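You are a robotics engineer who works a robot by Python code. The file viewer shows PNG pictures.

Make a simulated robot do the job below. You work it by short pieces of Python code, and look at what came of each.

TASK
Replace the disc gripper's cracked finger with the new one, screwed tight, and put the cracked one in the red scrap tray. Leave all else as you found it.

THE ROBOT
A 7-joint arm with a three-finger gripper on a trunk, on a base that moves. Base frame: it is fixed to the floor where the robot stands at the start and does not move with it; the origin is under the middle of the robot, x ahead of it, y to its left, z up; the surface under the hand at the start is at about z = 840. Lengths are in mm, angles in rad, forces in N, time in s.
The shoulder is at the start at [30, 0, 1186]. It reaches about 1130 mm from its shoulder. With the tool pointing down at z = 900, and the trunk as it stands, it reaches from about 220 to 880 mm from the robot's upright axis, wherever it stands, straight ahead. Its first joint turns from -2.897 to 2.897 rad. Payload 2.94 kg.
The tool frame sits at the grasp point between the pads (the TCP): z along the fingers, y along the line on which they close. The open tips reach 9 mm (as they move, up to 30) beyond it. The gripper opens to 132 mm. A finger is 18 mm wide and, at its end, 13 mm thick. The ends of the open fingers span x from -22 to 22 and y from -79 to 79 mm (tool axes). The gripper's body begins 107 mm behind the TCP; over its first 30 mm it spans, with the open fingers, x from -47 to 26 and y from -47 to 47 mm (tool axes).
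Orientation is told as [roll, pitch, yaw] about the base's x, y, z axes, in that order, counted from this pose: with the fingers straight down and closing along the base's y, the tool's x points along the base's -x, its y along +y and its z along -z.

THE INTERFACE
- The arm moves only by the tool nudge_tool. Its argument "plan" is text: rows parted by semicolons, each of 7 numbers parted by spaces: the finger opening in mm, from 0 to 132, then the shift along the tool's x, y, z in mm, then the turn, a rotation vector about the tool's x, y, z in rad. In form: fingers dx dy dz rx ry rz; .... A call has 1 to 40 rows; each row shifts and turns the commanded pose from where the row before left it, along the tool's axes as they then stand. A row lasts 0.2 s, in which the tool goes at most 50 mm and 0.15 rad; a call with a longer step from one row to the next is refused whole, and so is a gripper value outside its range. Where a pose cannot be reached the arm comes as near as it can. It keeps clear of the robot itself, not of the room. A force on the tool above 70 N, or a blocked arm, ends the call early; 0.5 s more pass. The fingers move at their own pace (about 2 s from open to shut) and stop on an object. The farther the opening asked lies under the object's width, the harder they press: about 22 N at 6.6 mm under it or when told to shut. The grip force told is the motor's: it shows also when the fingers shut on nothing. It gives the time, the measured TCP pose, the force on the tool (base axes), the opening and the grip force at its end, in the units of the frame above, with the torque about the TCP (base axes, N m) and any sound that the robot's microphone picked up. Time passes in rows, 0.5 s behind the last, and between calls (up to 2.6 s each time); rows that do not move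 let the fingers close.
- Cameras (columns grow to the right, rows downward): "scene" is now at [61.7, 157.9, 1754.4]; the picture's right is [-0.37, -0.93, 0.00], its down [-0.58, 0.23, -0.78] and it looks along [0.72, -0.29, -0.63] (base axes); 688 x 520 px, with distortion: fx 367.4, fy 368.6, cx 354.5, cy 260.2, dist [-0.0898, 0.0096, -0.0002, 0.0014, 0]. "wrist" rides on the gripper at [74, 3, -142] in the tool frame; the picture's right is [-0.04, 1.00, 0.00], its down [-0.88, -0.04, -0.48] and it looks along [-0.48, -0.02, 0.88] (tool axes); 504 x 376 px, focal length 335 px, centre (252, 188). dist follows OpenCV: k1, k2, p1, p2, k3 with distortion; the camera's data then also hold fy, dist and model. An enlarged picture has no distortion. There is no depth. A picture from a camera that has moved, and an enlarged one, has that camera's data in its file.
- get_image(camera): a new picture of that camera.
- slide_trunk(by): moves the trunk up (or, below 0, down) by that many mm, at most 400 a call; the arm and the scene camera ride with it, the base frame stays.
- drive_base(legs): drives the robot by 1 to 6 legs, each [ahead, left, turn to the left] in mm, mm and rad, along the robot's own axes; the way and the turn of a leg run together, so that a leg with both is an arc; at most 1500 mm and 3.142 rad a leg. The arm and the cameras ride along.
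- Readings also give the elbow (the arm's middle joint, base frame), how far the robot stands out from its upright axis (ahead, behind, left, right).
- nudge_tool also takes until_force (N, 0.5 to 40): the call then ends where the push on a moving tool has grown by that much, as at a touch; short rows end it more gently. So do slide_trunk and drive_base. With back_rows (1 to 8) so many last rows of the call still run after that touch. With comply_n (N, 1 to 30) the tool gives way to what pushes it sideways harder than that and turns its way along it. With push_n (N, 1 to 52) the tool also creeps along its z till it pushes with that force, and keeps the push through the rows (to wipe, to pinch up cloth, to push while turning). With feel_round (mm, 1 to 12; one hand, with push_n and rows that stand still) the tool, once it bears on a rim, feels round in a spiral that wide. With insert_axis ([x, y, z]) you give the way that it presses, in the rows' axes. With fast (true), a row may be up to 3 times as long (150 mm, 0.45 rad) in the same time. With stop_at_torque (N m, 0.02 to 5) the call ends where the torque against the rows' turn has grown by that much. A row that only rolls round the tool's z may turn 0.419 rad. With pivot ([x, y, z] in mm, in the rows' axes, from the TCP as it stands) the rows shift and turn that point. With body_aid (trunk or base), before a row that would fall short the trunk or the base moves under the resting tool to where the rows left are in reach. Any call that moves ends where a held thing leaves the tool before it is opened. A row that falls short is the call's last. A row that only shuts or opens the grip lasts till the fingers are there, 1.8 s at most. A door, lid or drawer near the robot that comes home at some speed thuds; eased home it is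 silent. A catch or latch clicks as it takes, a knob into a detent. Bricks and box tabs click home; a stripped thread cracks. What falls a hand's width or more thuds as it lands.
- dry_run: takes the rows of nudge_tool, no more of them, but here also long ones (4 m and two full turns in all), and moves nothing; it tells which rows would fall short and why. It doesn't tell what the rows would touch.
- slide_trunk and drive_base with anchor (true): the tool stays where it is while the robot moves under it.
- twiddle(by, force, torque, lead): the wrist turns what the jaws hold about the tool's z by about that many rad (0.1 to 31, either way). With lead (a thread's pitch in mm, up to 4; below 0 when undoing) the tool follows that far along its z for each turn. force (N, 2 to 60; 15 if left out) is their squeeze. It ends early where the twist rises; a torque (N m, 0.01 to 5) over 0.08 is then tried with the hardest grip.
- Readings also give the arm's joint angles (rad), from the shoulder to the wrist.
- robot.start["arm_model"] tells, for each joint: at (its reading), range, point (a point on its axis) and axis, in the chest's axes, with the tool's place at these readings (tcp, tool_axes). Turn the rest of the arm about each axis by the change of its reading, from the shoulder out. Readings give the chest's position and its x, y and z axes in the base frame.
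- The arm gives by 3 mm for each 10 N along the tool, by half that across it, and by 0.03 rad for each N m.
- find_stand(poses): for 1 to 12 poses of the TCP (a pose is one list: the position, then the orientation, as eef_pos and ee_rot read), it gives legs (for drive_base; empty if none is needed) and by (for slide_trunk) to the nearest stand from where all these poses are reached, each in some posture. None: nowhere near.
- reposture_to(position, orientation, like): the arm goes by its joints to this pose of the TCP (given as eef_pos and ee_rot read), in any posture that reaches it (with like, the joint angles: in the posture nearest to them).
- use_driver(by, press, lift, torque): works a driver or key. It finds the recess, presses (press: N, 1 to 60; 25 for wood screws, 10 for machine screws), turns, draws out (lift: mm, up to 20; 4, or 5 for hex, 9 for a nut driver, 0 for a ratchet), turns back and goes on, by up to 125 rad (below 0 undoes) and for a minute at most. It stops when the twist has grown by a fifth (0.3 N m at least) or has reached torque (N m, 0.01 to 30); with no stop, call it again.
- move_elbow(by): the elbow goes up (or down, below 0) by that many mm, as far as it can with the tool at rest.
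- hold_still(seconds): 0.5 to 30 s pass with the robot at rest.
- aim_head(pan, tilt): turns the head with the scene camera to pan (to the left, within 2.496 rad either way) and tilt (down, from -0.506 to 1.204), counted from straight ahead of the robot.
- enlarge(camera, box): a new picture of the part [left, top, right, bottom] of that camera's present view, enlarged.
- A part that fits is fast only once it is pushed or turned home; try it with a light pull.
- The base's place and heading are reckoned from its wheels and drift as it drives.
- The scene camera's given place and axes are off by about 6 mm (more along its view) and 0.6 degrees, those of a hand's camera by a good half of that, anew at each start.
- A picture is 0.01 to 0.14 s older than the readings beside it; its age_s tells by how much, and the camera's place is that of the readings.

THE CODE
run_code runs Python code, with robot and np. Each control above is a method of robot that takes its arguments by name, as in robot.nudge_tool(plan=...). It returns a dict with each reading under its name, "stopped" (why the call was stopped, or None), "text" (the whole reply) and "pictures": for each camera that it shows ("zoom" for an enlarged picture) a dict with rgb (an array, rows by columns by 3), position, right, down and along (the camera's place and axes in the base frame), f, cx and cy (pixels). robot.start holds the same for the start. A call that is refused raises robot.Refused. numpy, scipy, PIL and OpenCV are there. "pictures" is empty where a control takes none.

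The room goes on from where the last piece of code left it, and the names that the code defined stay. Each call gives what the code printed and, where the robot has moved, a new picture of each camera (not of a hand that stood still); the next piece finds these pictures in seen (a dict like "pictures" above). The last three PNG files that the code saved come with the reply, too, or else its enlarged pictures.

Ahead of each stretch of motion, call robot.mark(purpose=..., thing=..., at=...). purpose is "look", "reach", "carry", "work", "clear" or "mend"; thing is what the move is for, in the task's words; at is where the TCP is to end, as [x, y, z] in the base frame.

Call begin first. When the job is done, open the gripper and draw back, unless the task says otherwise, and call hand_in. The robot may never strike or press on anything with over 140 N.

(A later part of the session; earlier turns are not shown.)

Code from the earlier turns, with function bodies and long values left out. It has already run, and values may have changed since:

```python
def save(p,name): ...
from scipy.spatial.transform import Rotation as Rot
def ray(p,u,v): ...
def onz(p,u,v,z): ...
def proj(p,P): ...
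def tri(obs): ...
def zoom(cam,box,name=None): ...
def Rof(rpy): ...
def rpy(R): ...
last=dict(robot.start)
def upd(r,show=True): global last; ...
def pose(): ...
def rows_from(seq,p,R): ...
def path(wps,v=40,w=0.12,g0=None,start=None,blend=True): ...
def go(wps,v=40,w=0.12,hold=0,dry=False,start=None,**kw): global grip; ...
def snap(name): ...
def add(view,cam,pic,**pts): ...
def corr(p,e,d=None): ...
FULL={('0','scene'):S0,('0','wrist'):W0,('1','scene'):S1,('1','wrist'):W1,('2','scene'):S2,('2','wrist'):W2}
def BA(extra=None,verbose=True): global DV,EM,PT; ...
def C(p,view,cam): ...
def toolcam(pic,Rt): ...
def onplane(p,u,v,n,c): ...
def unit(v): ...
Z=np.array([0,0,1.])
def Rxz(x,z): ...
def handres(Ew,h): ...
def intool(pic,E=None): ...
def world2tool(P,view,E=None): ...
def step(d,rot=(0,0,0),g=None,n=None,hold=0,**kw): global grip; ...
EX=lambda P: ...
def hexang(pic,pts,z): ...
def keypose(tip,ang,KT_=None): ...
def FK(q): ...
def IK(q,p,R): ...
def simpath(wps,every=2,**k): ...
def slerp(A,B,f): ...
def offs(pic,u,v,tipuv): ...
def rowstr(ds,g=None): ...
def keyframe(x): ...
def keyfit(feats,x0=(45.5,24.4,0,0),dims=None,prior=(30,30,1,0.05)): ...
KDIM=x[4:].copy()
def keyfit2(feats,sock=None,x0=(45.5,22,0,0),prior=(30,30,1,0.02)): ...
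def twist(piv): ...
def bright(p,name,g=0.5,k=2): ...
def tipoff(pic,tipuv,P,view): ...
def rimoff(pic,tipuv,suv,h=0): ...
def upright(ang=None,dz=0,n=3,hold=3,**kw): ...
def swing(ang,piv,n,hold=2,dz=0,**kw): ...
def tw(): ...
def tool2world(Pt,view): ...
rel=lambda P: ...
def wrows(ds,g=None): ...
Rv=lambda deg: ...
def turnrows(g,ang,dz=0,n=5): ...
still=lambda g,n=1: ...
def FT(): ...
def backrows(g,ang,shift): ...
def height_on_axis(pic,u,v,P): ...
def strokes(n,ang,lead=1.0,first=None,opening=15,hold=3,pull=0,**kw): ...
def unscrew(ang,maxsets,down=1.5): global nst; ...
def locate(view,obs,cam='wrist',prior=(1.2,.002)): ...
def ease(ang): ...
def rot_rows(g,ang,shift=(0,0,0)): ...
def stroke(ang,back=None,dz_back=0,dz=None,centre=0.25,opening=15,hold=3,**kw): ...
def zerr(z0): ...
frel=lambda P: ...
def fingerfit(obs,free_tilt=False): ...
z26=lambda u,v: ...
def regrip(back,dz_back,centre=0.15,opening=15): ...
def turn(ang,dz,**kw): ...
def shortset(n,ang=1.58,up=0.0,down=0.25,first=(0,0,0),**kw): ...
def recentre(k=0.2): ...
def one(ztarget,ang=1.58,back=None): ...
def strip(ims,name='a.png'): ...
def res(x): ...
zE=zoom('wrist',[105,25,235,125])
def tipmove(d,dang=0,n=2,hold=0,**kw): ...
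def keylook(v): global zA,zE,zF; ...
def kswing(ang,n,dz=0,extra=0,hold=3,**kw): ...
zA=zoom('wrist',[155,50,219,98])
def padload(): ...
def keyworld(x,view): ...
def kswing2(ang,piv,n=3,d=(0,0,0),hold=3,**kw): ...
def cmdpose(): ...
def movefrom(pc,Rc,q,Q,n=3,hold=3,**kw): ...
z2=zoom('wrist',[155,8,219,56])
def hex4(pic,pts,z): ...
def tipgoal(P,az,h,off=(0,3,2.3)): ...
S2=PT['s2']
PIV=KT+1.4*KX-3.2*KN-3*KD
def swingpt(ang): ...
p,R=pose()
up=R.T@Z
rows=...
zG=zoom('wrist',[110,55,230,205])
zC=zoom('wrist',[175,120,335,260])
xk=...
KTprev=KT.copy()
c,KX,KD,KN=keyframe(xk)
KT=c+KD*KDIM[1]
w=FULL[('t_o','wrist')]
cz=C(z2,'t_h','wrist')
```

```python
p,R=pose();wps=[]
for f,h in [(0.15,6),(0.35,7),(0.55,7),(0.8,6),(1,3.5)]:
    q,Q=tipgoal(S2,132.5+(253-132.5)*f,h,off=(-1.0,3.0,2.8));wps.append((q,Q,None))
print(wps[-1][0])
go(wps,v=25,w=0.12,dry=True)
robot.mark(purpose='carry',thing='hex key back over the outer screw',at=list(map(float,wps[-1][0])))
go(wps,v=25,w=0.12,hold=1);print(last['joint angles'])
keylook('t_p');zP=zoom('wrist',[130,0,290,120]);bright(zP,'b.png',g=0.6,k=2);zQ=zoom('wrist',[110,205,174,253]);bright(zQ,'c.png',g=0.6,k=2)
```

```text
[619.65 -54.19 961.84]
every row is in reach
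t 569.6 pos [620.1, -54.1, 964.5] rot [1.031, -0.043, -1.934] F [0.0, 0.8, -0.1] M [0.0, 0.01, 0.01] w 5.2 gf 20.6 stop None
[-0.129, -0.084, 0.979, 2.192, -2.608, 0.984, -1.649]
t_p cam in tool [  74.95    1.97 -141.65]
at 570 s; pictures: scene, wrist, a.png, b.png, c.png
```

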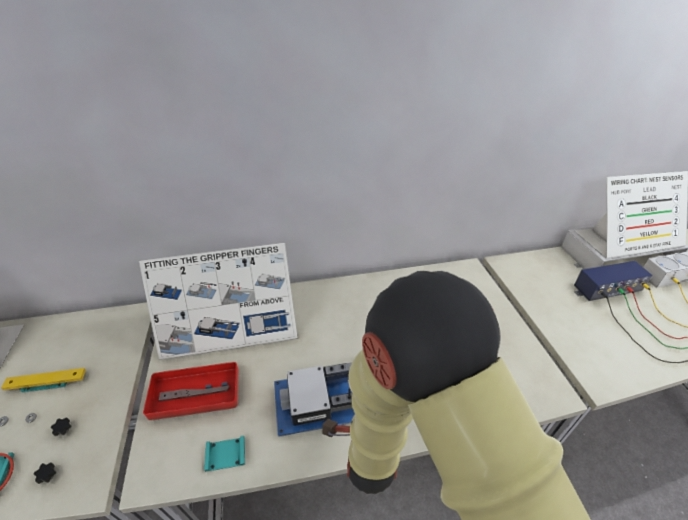

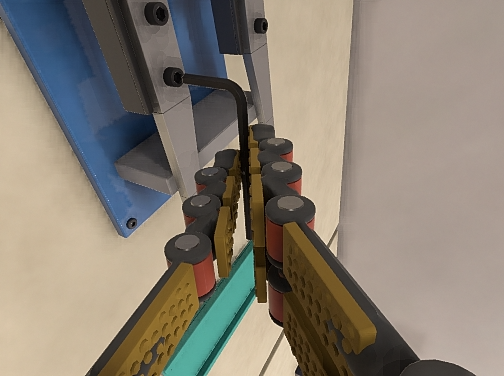

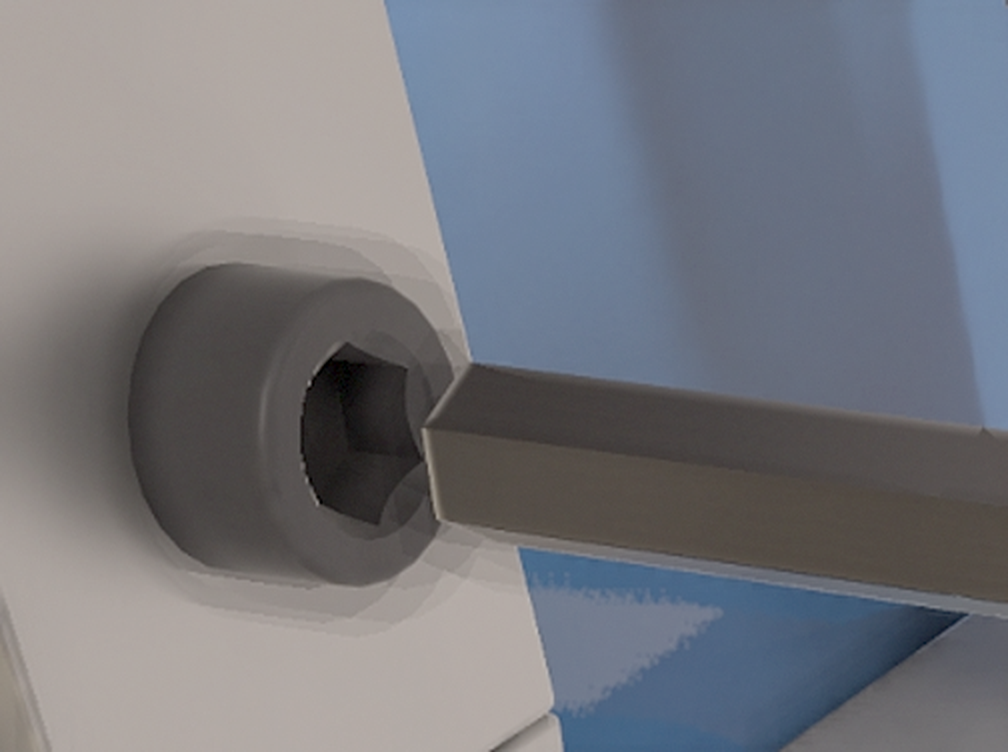

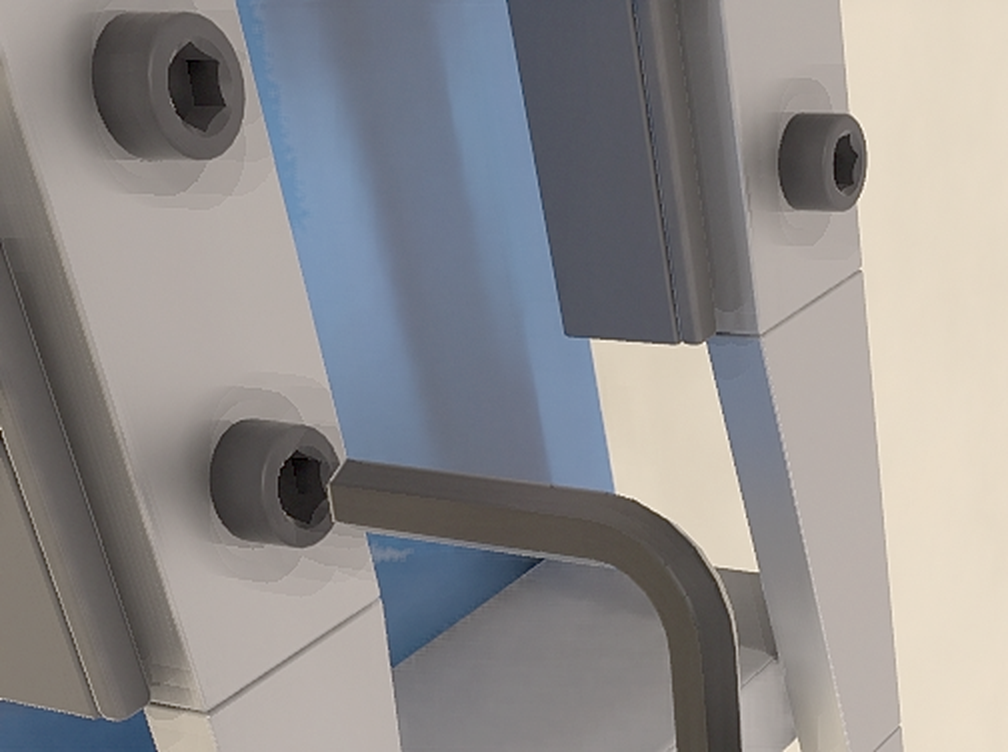

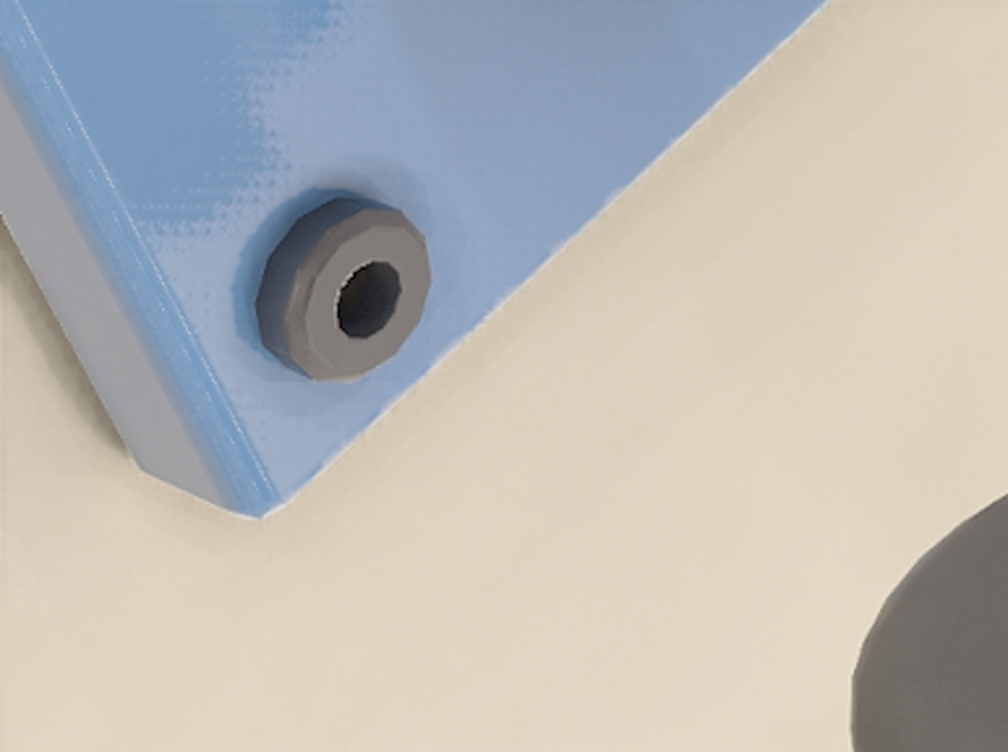

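```python
S2n=PT['s2']-[0,0,0.3]
locate('t_p',[(S2n,zA,368/2,433/2),('s1',zP,200.5/2,86/2),('f2',zP,848/2,162/2),('p1',zQ,369/2,299/2)],prior=(3,.003))
sk=world2tool(S2n,'t_p');o=np.array([KX,KN,KD])@(sk-KT);print('offset',o)
tipoff(zA,(487/2,454/2),S2n,'t_p')
keyworld(xk,'t_p');p,R=pose();print(p+R@KT-PT['s2'], np.array([KX,KN,KD])@(R.T@(p+R@KT-PT['s2'])))
```

```text
view t_p [-0.08 -1.41  0.23] [ 0.15 -0.02 -0.21] res [-0.72 -0.06  0.8   0.    0.08  0.07 -0.18  0.04]
offset [ 0.71 -0.98  3.84]
tip [ 43.85 -28.56  38.95] offset radial,normal,down [ 0.51 -0.98  4.24]
key azimuth 253.15 short arm dir [ 0.  0. -1.] tip [650.21 -21.   917.97]
[ 2.95 -1.75  3.3 ] [-0.82  3.33 -3.3 ]
at 570 s; pictures: none, as the robot has not moved
```

```python
p,R=pose()
robot.mark(purpose='reach',thing='hex key into the outer screw',at=list(map(float,p-Z*8)))
D=[0.0*KX-0.5*KN+1.3*KD,1.3*KD]+[0.7*KD]*11
rows=['0 %.3f %.3f %.3f 0 0 0'%tuple(d) for d in D]
upd(robot.nudge_tool(plan=';'.join(rows),until_force=3.5));twist(KT)
keylook('t_q')
```

```text
t 572.0 pos [619.1, -55.0, 958.4] rot [1.028, -0.041, -1.936] F [1.1, 0.3, 0.6] M [0.02, -0.04, -0.03] w 5.2 gf 21.0 stop stopped in row 10: the force on the tool changed by as much as was asked; the commanded pose now lies on the row's line, as far along as the tool got
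   F tool(radial,normal,down) [ 0.61  0.96 -0.6 ] twist about screw -0.00 couple -0.03 azimuth 249.1
t_q cam in tool [  74.94    3.   -141.65]
at 572 s; pictures: scene, wrist, a.png, b.png
```

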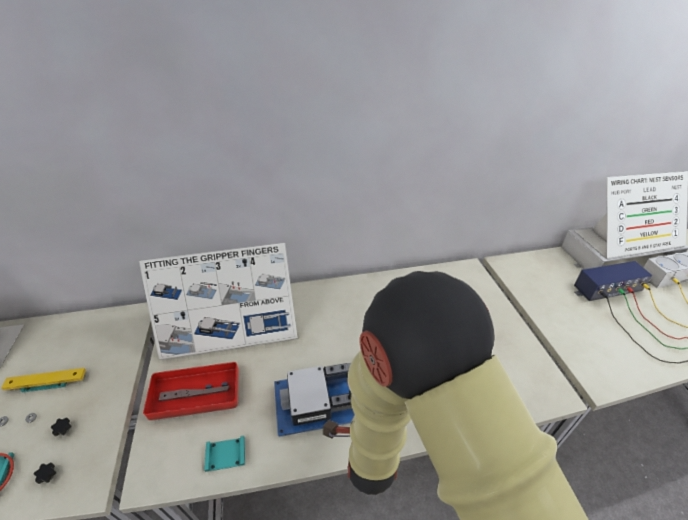

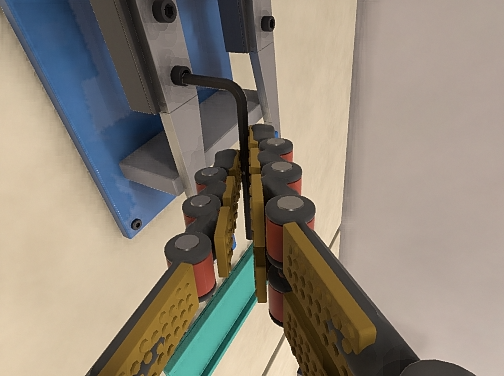

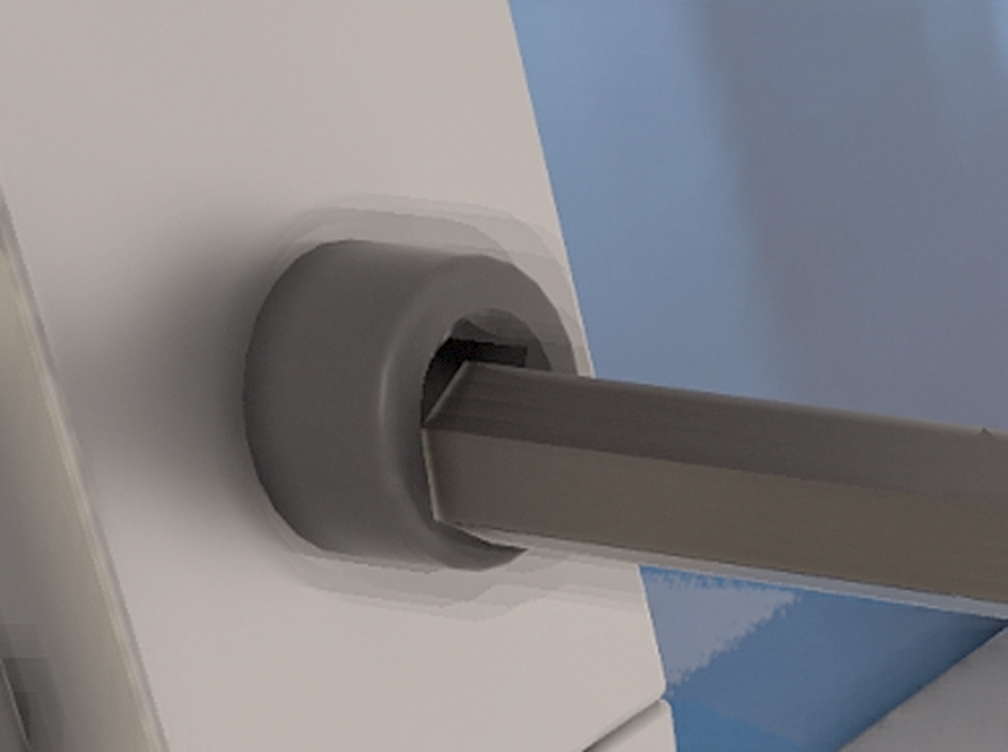

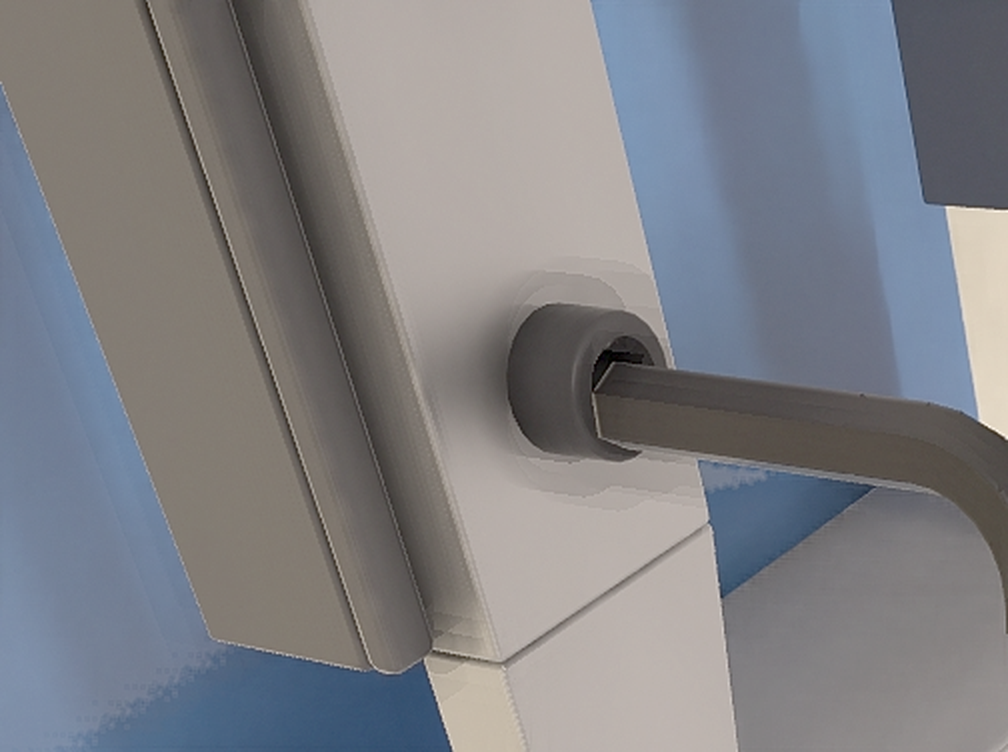

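```python
o=rimoff(zA,(486/2,454/2),(488/2,413/2))
p,R=pose()
robot.mark(purpose='reach',thing='hex key into the outer screw',at=list(map(float,p-Z*3.5)))
D=[0.6*KX+0.1*KN-0.2*KD,0.6*KX+0.1*KN,0*KD]+[0.5*KD]*11
rows=['0 %.3f %.3f %.3f 0 0 0'%tuple(d) for d in D]
upd(robot.nudge_tool(plan=';'.join(rows),until_force=4));twist(KT)
keylook('t_r')
```

```text
offset radial,normal,down [ 1.21  0.38 -0.  ]
t 575.1 pos [618.7, -54.9, 954.4] rot [1.032, -0.039, -1.938] F [0.9, -1.2, 2.4] M [0.01, -0.06, -0.07] w 5.2 gf 20.7 stop stopped in row 13: the force on the tool changed by as much as was asked; the commanded pose now lies on the row's line, as far along as the tool got
   F tool(radial,normal,down) [-0.88  1.22 -2.4 ] twist about screw -0.00 couple -0.07 azimuth 249.0
t_r cam in tool [  75.89    4.07 -139.97]
at 575 s; pictures: scene, wrist, a.png, b.png
```

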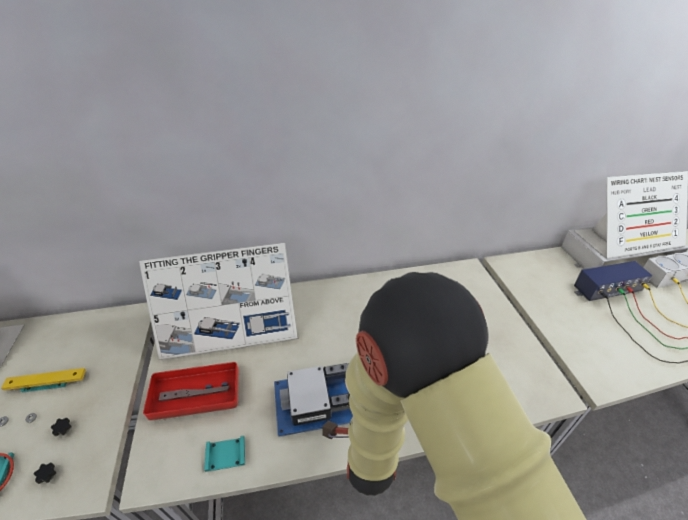

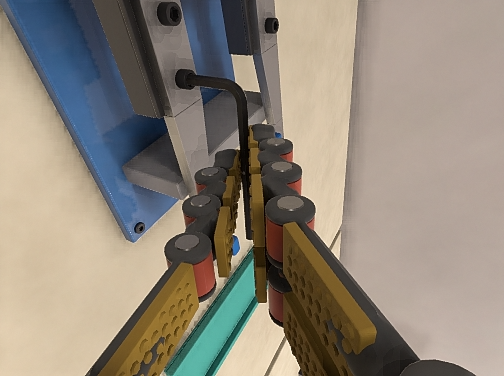

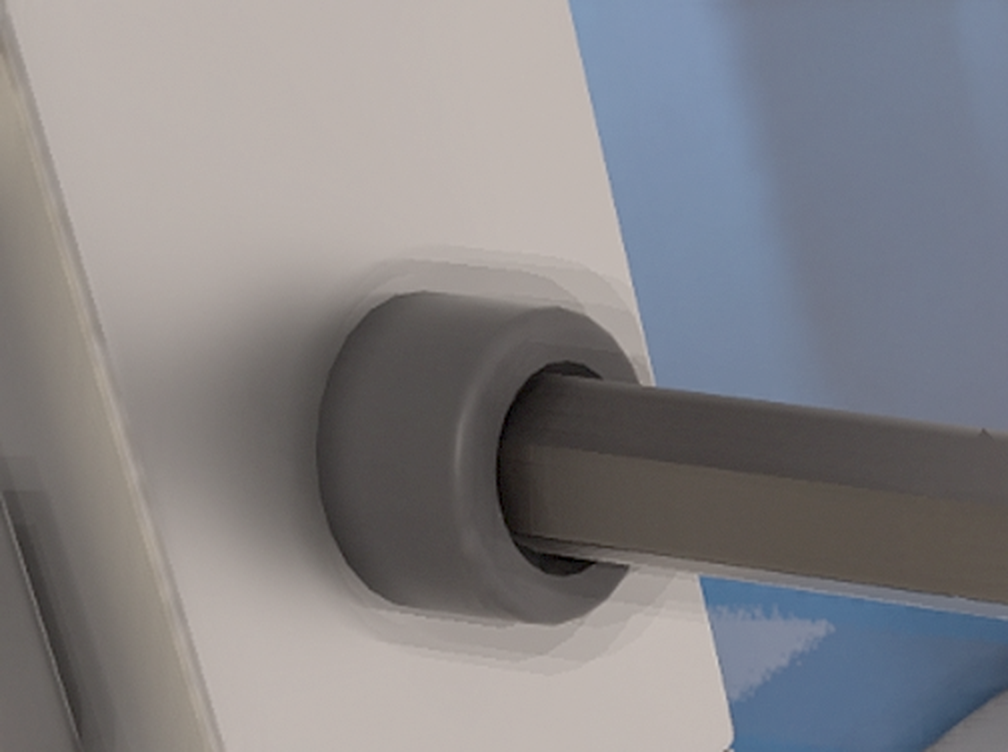

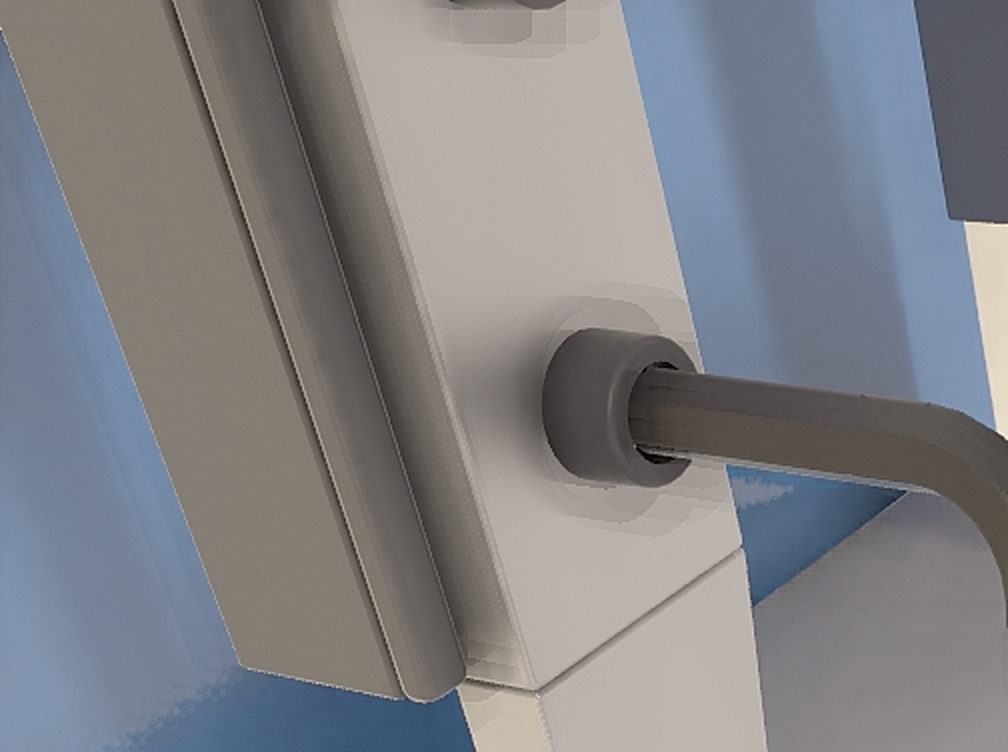

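```python
PIV=KT+1.4*KX-2.6*KN-3*KD
p,R=pose();SC=(p+R@PIV)[:2];print(SC)
robot.mark(purpose='work',thing='outer screw of the new finger',at=swingpt(-1.1))
kswing2(-1.1,PIV,n=12,until_force=13)
keylook('t_s');zC=zoom('wrist',[175,120,335,260]);bright(zC,'c.png',g=0.6,k=2)
```

```text
[649.19 -20.45]
t 578.3 pos [605.6, -10.6, 954.2] rot [1.046, -0.053, -3.029] F [1.5, -10.3, 4.5] M [-0.23, 0.07, 0.12] w 5.4 gf 20.9 stop None
pad F [1.51 8.95 7.31] pad M [-0.01  0.01 -0.14] | about screw [0.25 0.37 0.55]
t_s cam in tool [  75.36    3.45 -142.93]
at 578 s; pictures: scene, wrist, a.png, b.png, c.png
```

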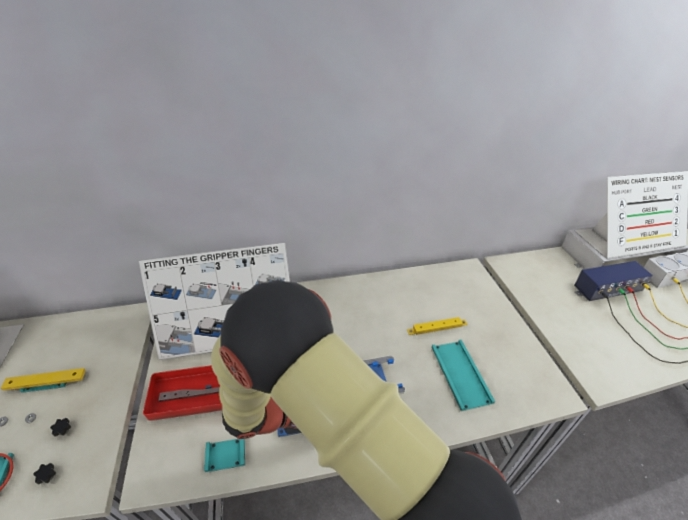

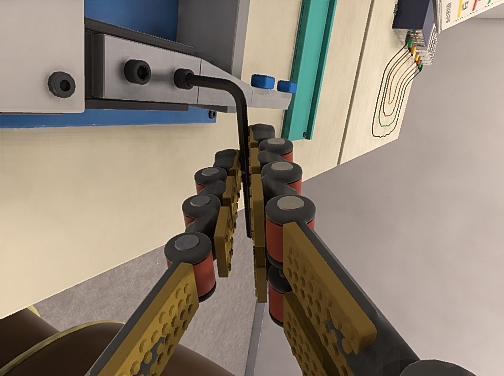

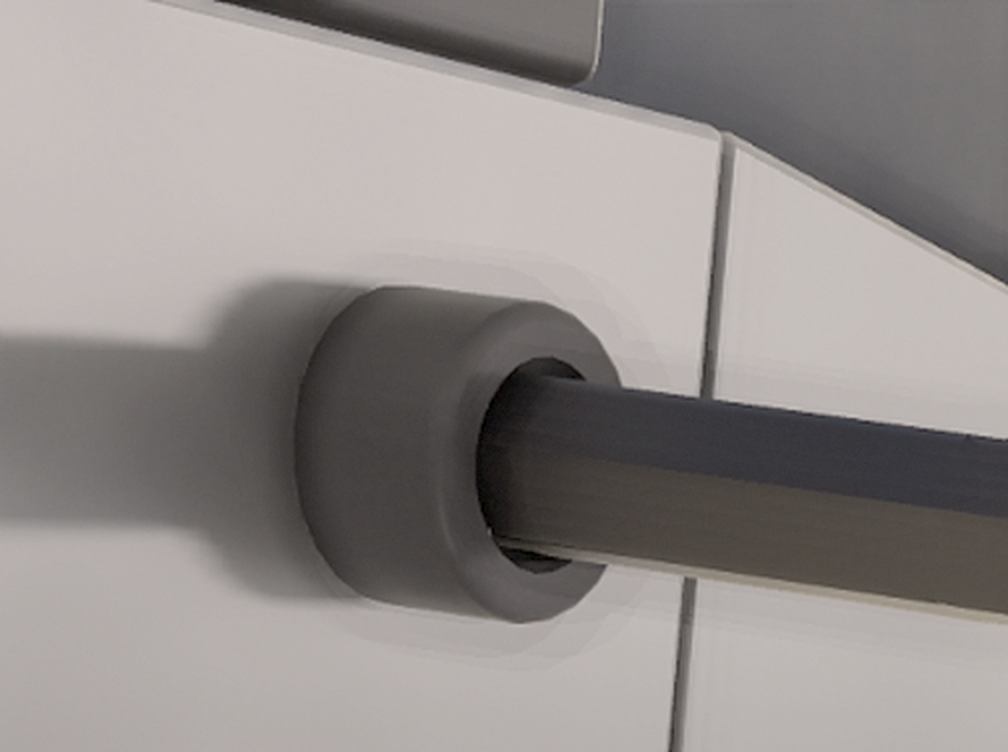

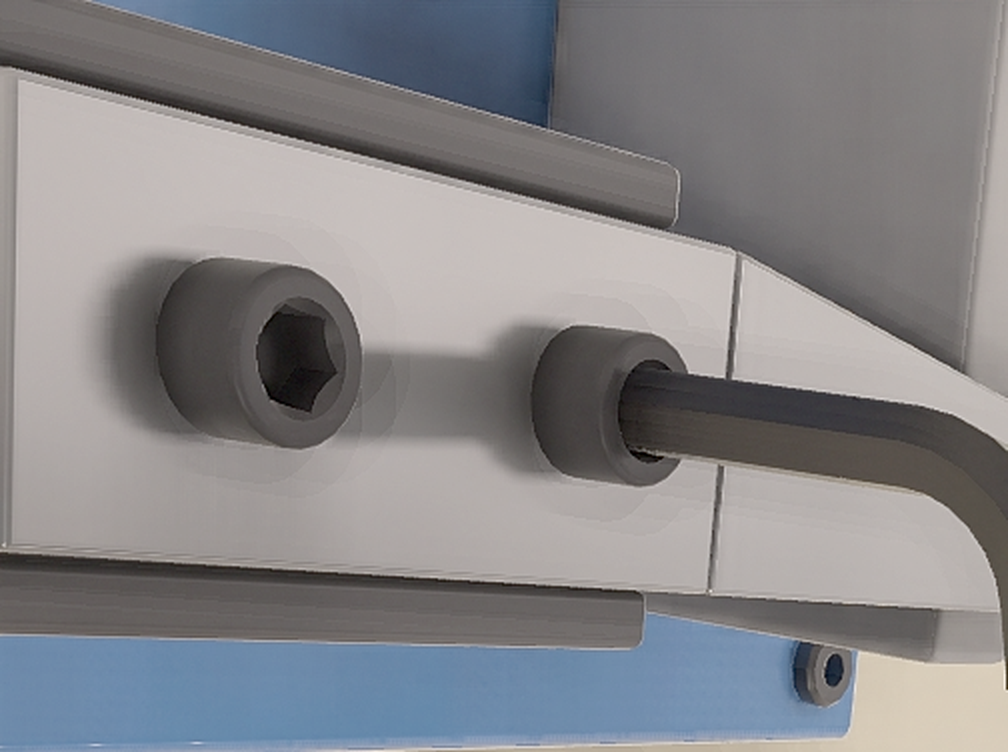

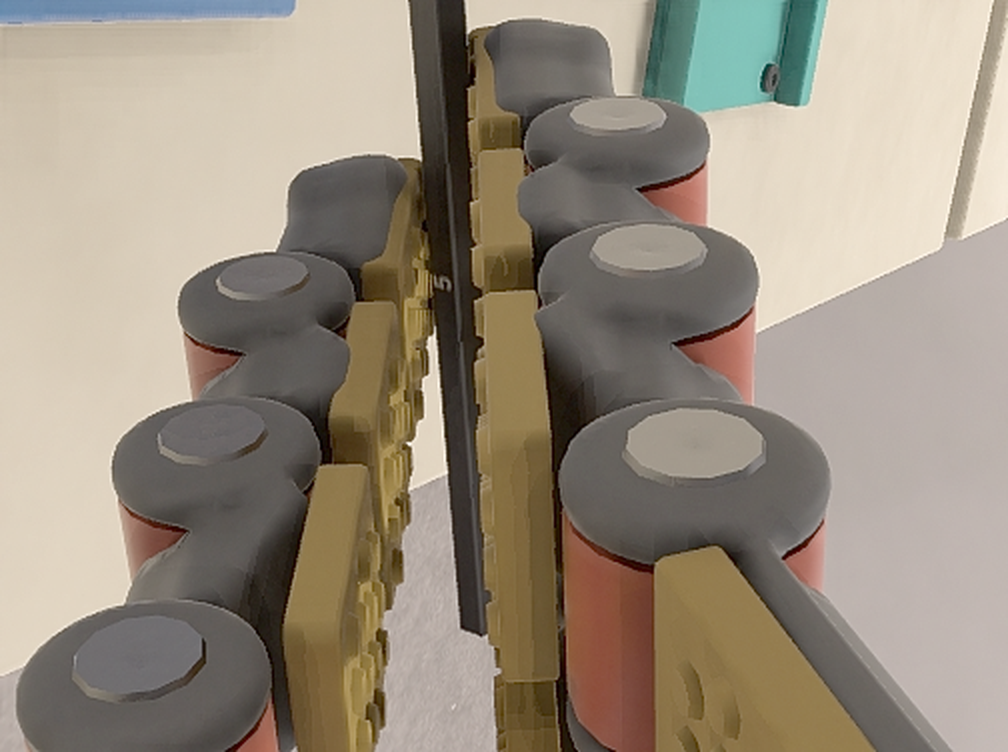

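```python
xs=keyfit2([('label',zC,443/2,283/2),('long',zC,476/2,631/2),('axis',zA,600/2,472/2),('axis',zA,980/2,527/2)],prior=(30,30,1,1),sock=KT-3.3*KD-1.0*KN)
if xs[1]-xs[0]*-np.sin(xs[2])<26.8:
    robot.mark(purpose='work',thing='outer screw of the new finger',at=swingpt(-0.42))
    kswing2(-0.42,PIV,n=7,d=(1.0,0,0.5),until_force=10)
    keylook('t_t');zC=zoom('wrist',[175,120,335,260]);bright(zC,'c.png',g=0.6,k=2)
```

```text
corner [42.06  0.   21.27] pitch,roll [ 6.49 -0.61] z at grip 26.02191606129126 res [-1.24 -1.06  0.38  0.22  0.62 -1.14 -0.56 -0.11 -0.02  0.11 -0.01]
depth in socket 3.00172941331563
t 580.5 pos [613.2, 5.3, 953.5] rot [1.046, -0.059, 2.838] F [-0.6, -16.0, 7.5] M [-0.26, 0.37, 0.4] w 5.4 gf 21.6 stop None
pad F [ 3.13 13.17  8.25] pad M [-0.07  0.11 -0.43] | about screw [0.51 0.59 0.93]
t_t cam in tool [  74.88    3.53 -143.68]
at 581 s; pictures: scene, wrist, a.png, b.png, c.png
```

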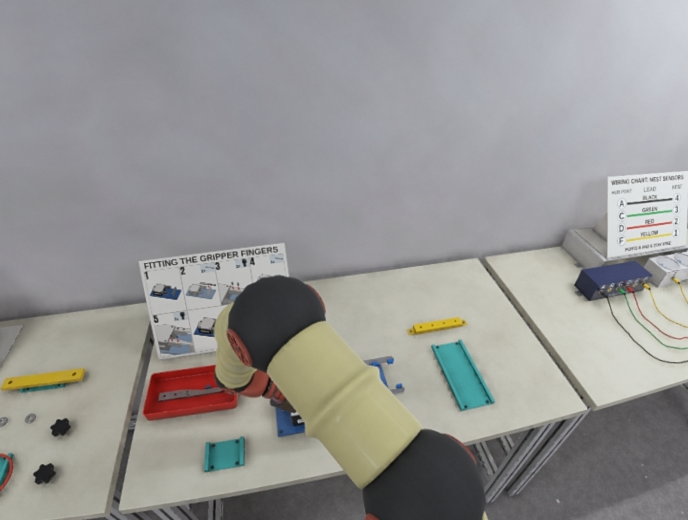

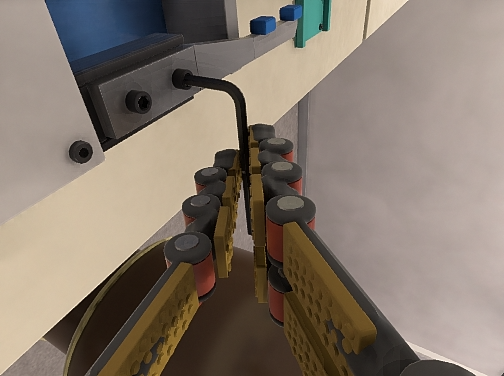

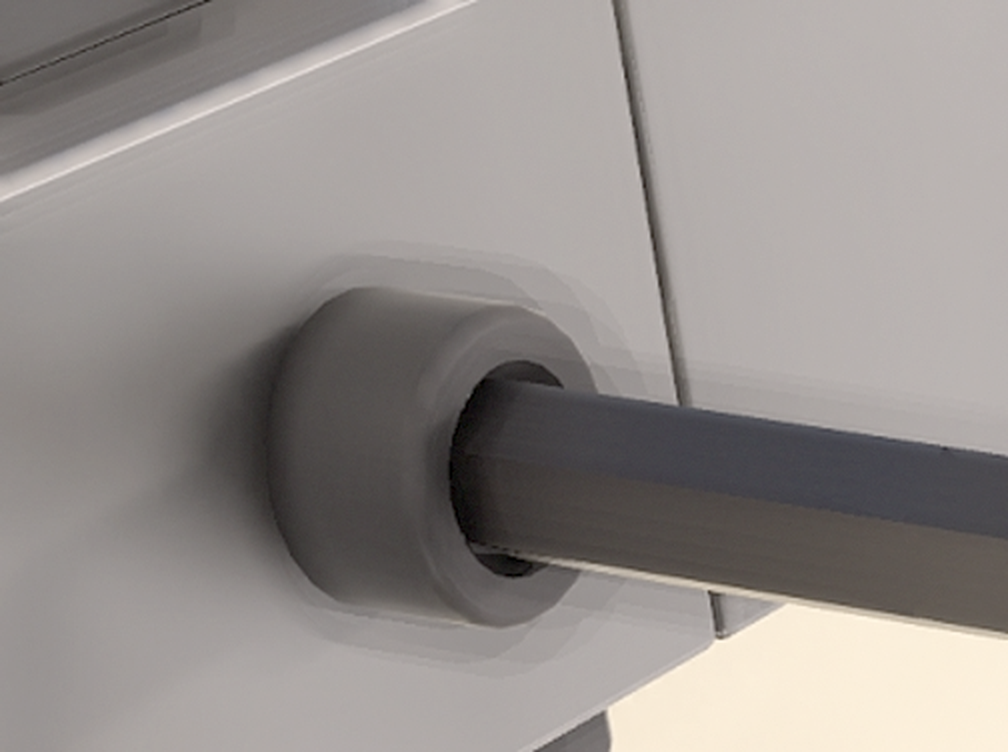

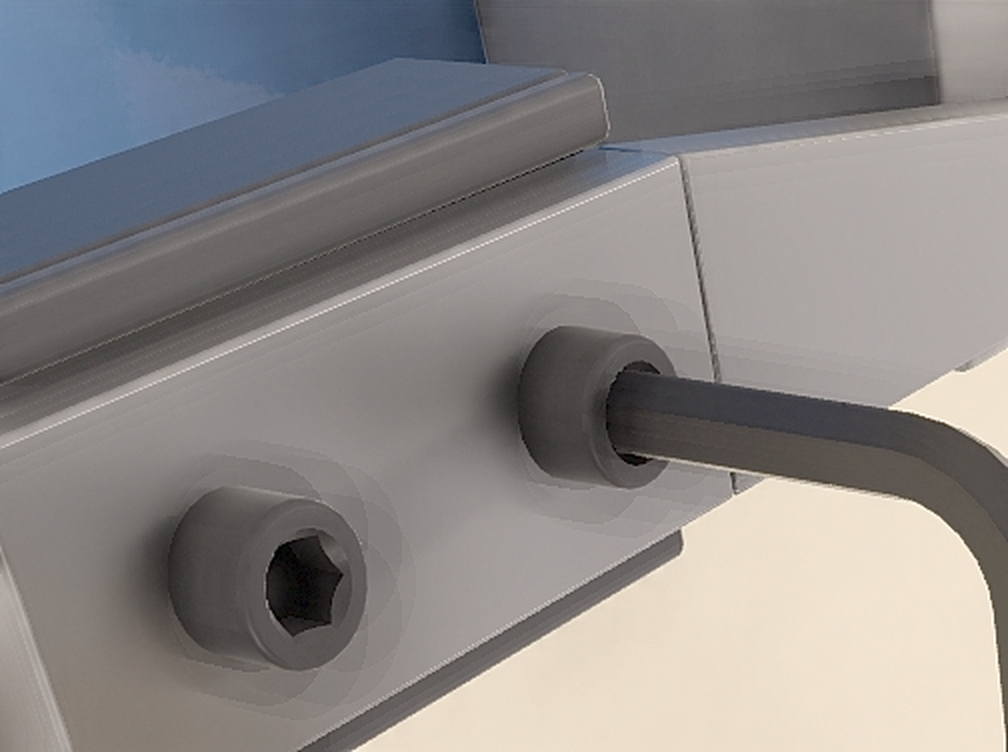

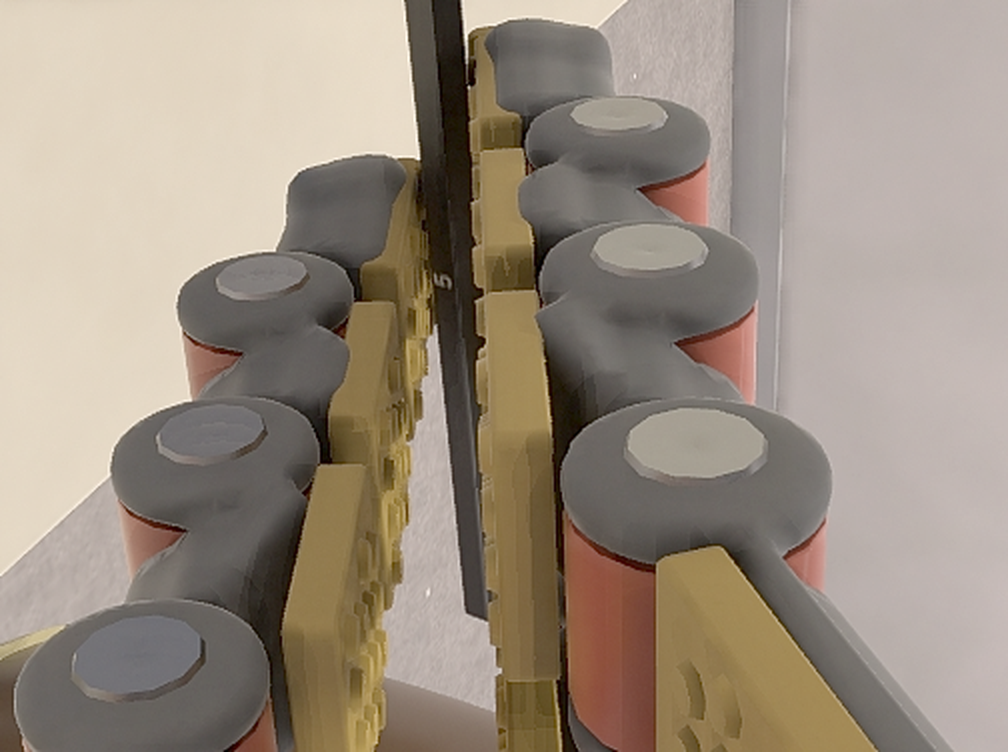

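```python
w=FULL[('t_t','wrist')]
zH_=zoom('wrist',[55,130,119,178]);bright(zH_,'a.png',g=0.6,k=2)
print(last['text'][:260])
```

```text
time_s: 580.5
eef_pos: [613.2, 5.3, 953.5]
ee_rot: [1.046, -0.059, 2.838]
contact_force: [-0.6, -16.0, 7.5]
mean force: [-0.72, -14.17, 7.07]
moment: [-0.26, 0.37, 0.4]
grip_width: 5.4
grasp_force: 21.6
joint angles: [-0.405, 0.567, 0.536, 1.546, -0.709, 1.403
at 581 s; pictures: a.png
```

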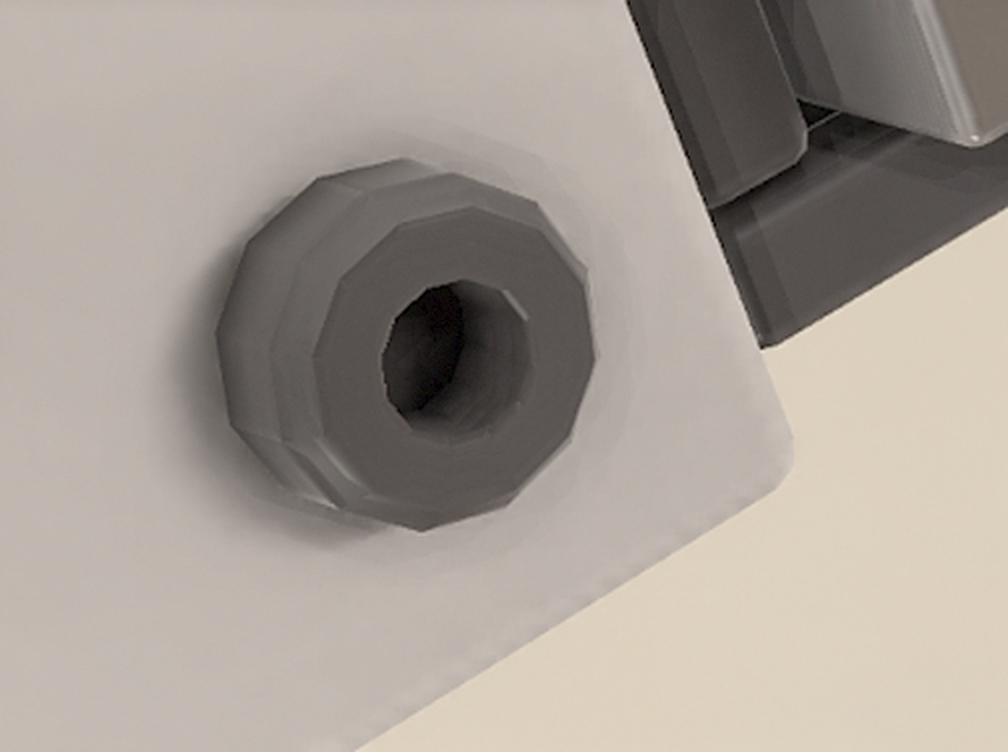

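```python
S2n=PT['s2']-[0,0,0.3]
locate('t_t',[(S2n,zA,517/2,468/2),('s1',zE,309/2,584/2),('c2',zH_,456/2,361/2)],prior=(3,.003))
sock=world2tool(S2n,'t_t');print('sock',sock)
xk=keyfit2([('label',zC,444/2,281/2),('long',zC,478/2,616/2),('axis',zA,600/2,481/2),('axis',zA,980/2,544/2)],sock=sock,prior=(30,30,1,1))
keyworld(xk,'t_t')
p,R=pose();c,KX,KD,KN=keyframe(xk);KT=c+KD*KDIM[1]
tipw=p+R@KT;xw=-R@KX;az=np.degrees(np.arctan2(xw[1],xw[0]));print(tipw,az,R@KD)
pc,Rc=cmdpose();print('cmd tip',pc+Rc@KT)
xu=xk.copy();xu[3]=np.radians(-0.8);xu[2]-=np.radians(1.0);xu[1]+=0.6
c,KX,KD,KN=keyframe(xu);KT=c+KD*KDIM[1]
q,Q=keypose(tipw,az+6);print(q,p,pc,np.degrees(Rot.from_matrix(Rc.T@Q).as_rotvec()))
print('tip offset from screw in readings',np.array([KX,KN,KD])@(R.T@(tipw-PT['s2'])))
```

```text
view t_t [-1.78 -0.96 -0.07] [-0.14 -0.2  -0.38] res [-2.34 -1.63  4.78  3.83 -2.45 -2.15]
sock [ 44.55 -26.6   32.97]
corner [42.05  0.   18.54] pitch,roll [9.59 1.29] z at grip 25.539312097262755 res [-1.49 -0.25  0.01  0.08  0.    0.21  0.13 -0.12 -0.12  0.17  0.02]
depth in socket 3.3726774036598606
key azimuth 170.94 short arm dir [ 0.03  0.01 -1.  ] tip [649.54 -19.91 910.76]
[648.91 -21.65 908.03] 170.89550242257602 [ 0.03  0.02 -1.  ]
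cmd tip [649.56 -18.59 907.78]
[611.42   2.06 954.68] [613.2   5.3 953.5] [613.66   8.44 953.06] [-0.65  5.74 -5.1 ]
tip offset from screw in readings [-0.39  1.63  6.41]
at 581 s; pictures: none, as the robot has not moved
```

```python
q=q+Q@(0.7*KN)
robot.mark(purpose='clear',thing='hex key out of the outer screw',at=list(map(float,q+Z*12)))
movefrom(pc,Rc,q,Q,n=3,hold=2);padload();twist(KT)
keylook('t_u')
```

```text
t 581.6 pos [611.5, 3.8, 955.0] rot [1.043, -0.079, 2.956] F [-4.0, -0.1, 3.4] M [-0.07, 0.06, -0.06] w 5.4 gf 21.4 stop None
pad F [-3.32  2.71 -0.25] pad M [-0.01 -0.   -0.01] | about screw [0.02 0.02 0.04]
   F tool(radial,normal,down) [-3.24  0.75 -2.71] twist about screw 0.04 couple -0.06 azimuth 169.4
t_u cam in tool [  75.18    2.26 -141.58]
at 582 s; pictures: scene, wrist, a.png, b.png
```

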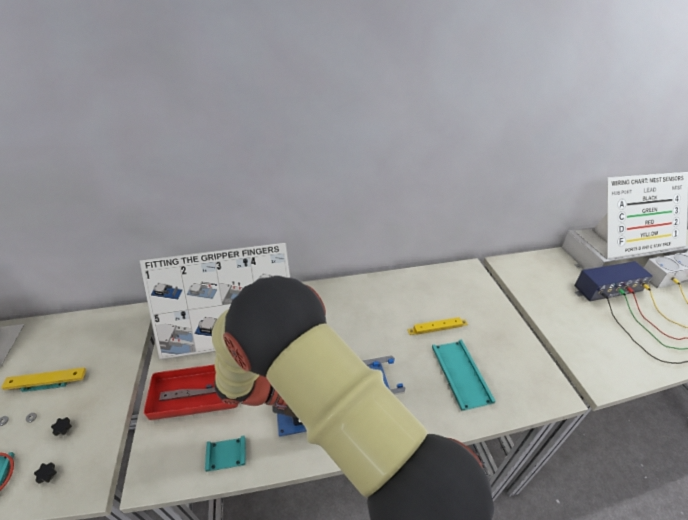

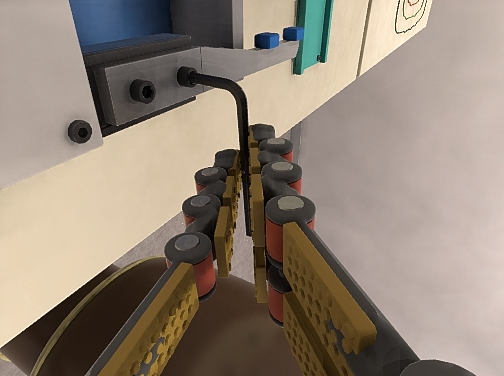

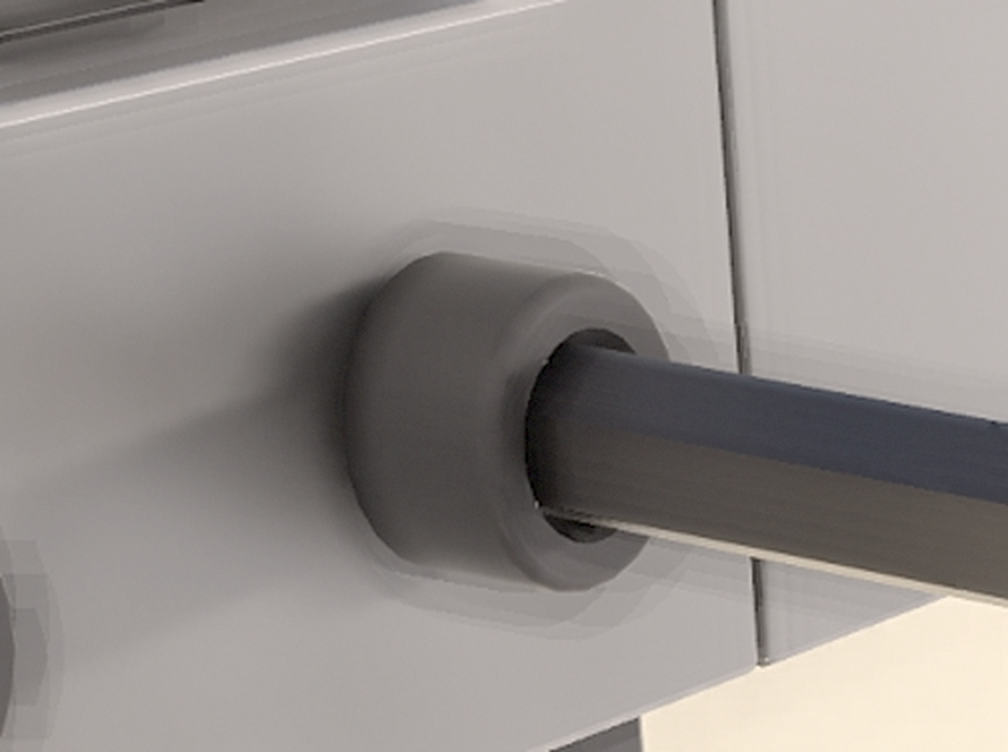

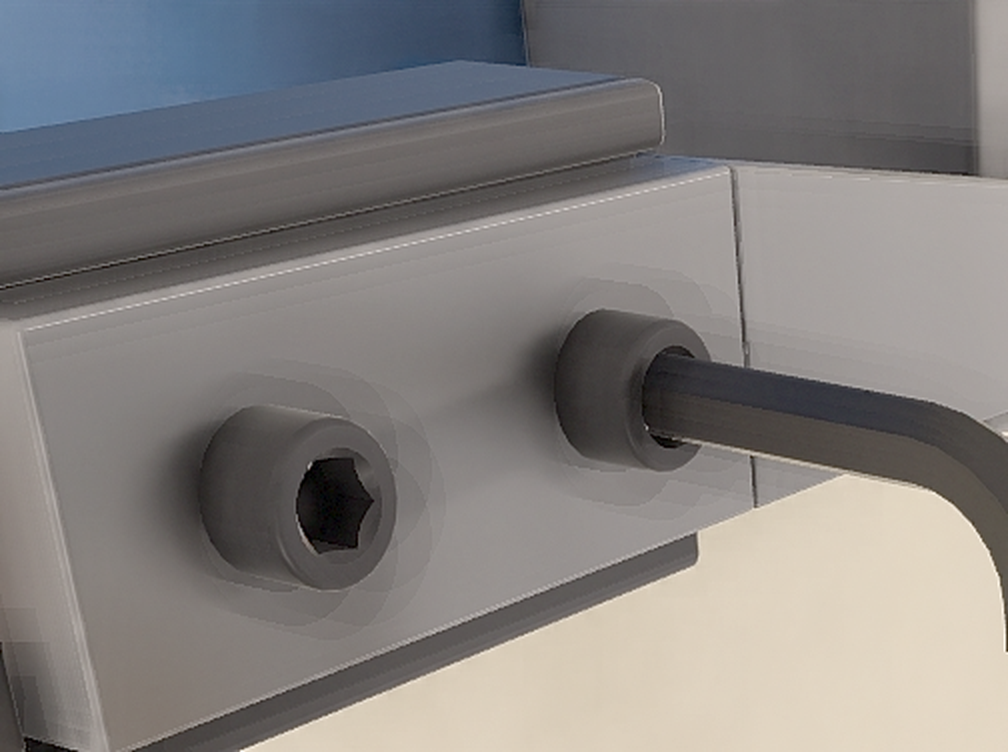

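```python
p,R=pose();up=R.T@Z
robot.mark(purpose='clear',thing='hex key out of the outer screw',at=list(map(float,p+Z*14)))
rows=['0 %.3f %.3f %.3f %.4f %.4f %.4f'%(*d,*(up*a)) for d,a in [(-0.9*KX+0.2*KN+0.5*up,0.02),(up*1.2,0),(up*1.8,0),(up*2.5,0),(up*4,0),(up*4,0)]]
upd(robot.nudge_tool(plan=';'.join(rows),pivot=(KT-3*KD-2*KN).tolist(),until_force=10))
keylook('t_v');zG=zoom('wrist',[70,40,230,160]);bright(zG,'b.png',g=0.6,k=2);zC=zoom('wrist',[175,120,335,260]);bright(zC,'c.png',g=0.6,k=2)
```

```text
t 583.2 pos [612.7, 0.8, 969.4] rot [1.035, -0.074, 2.983] F [0.1, -0.1, 0.2] M [0.05, 0.01, -0.01] w 5.1 gf 20.6 stop None
t_v cam in tool [  73.47    3.76 -142.81]
at 583 s; pictures: scene, wrist, a.png, b.png, c.png
```

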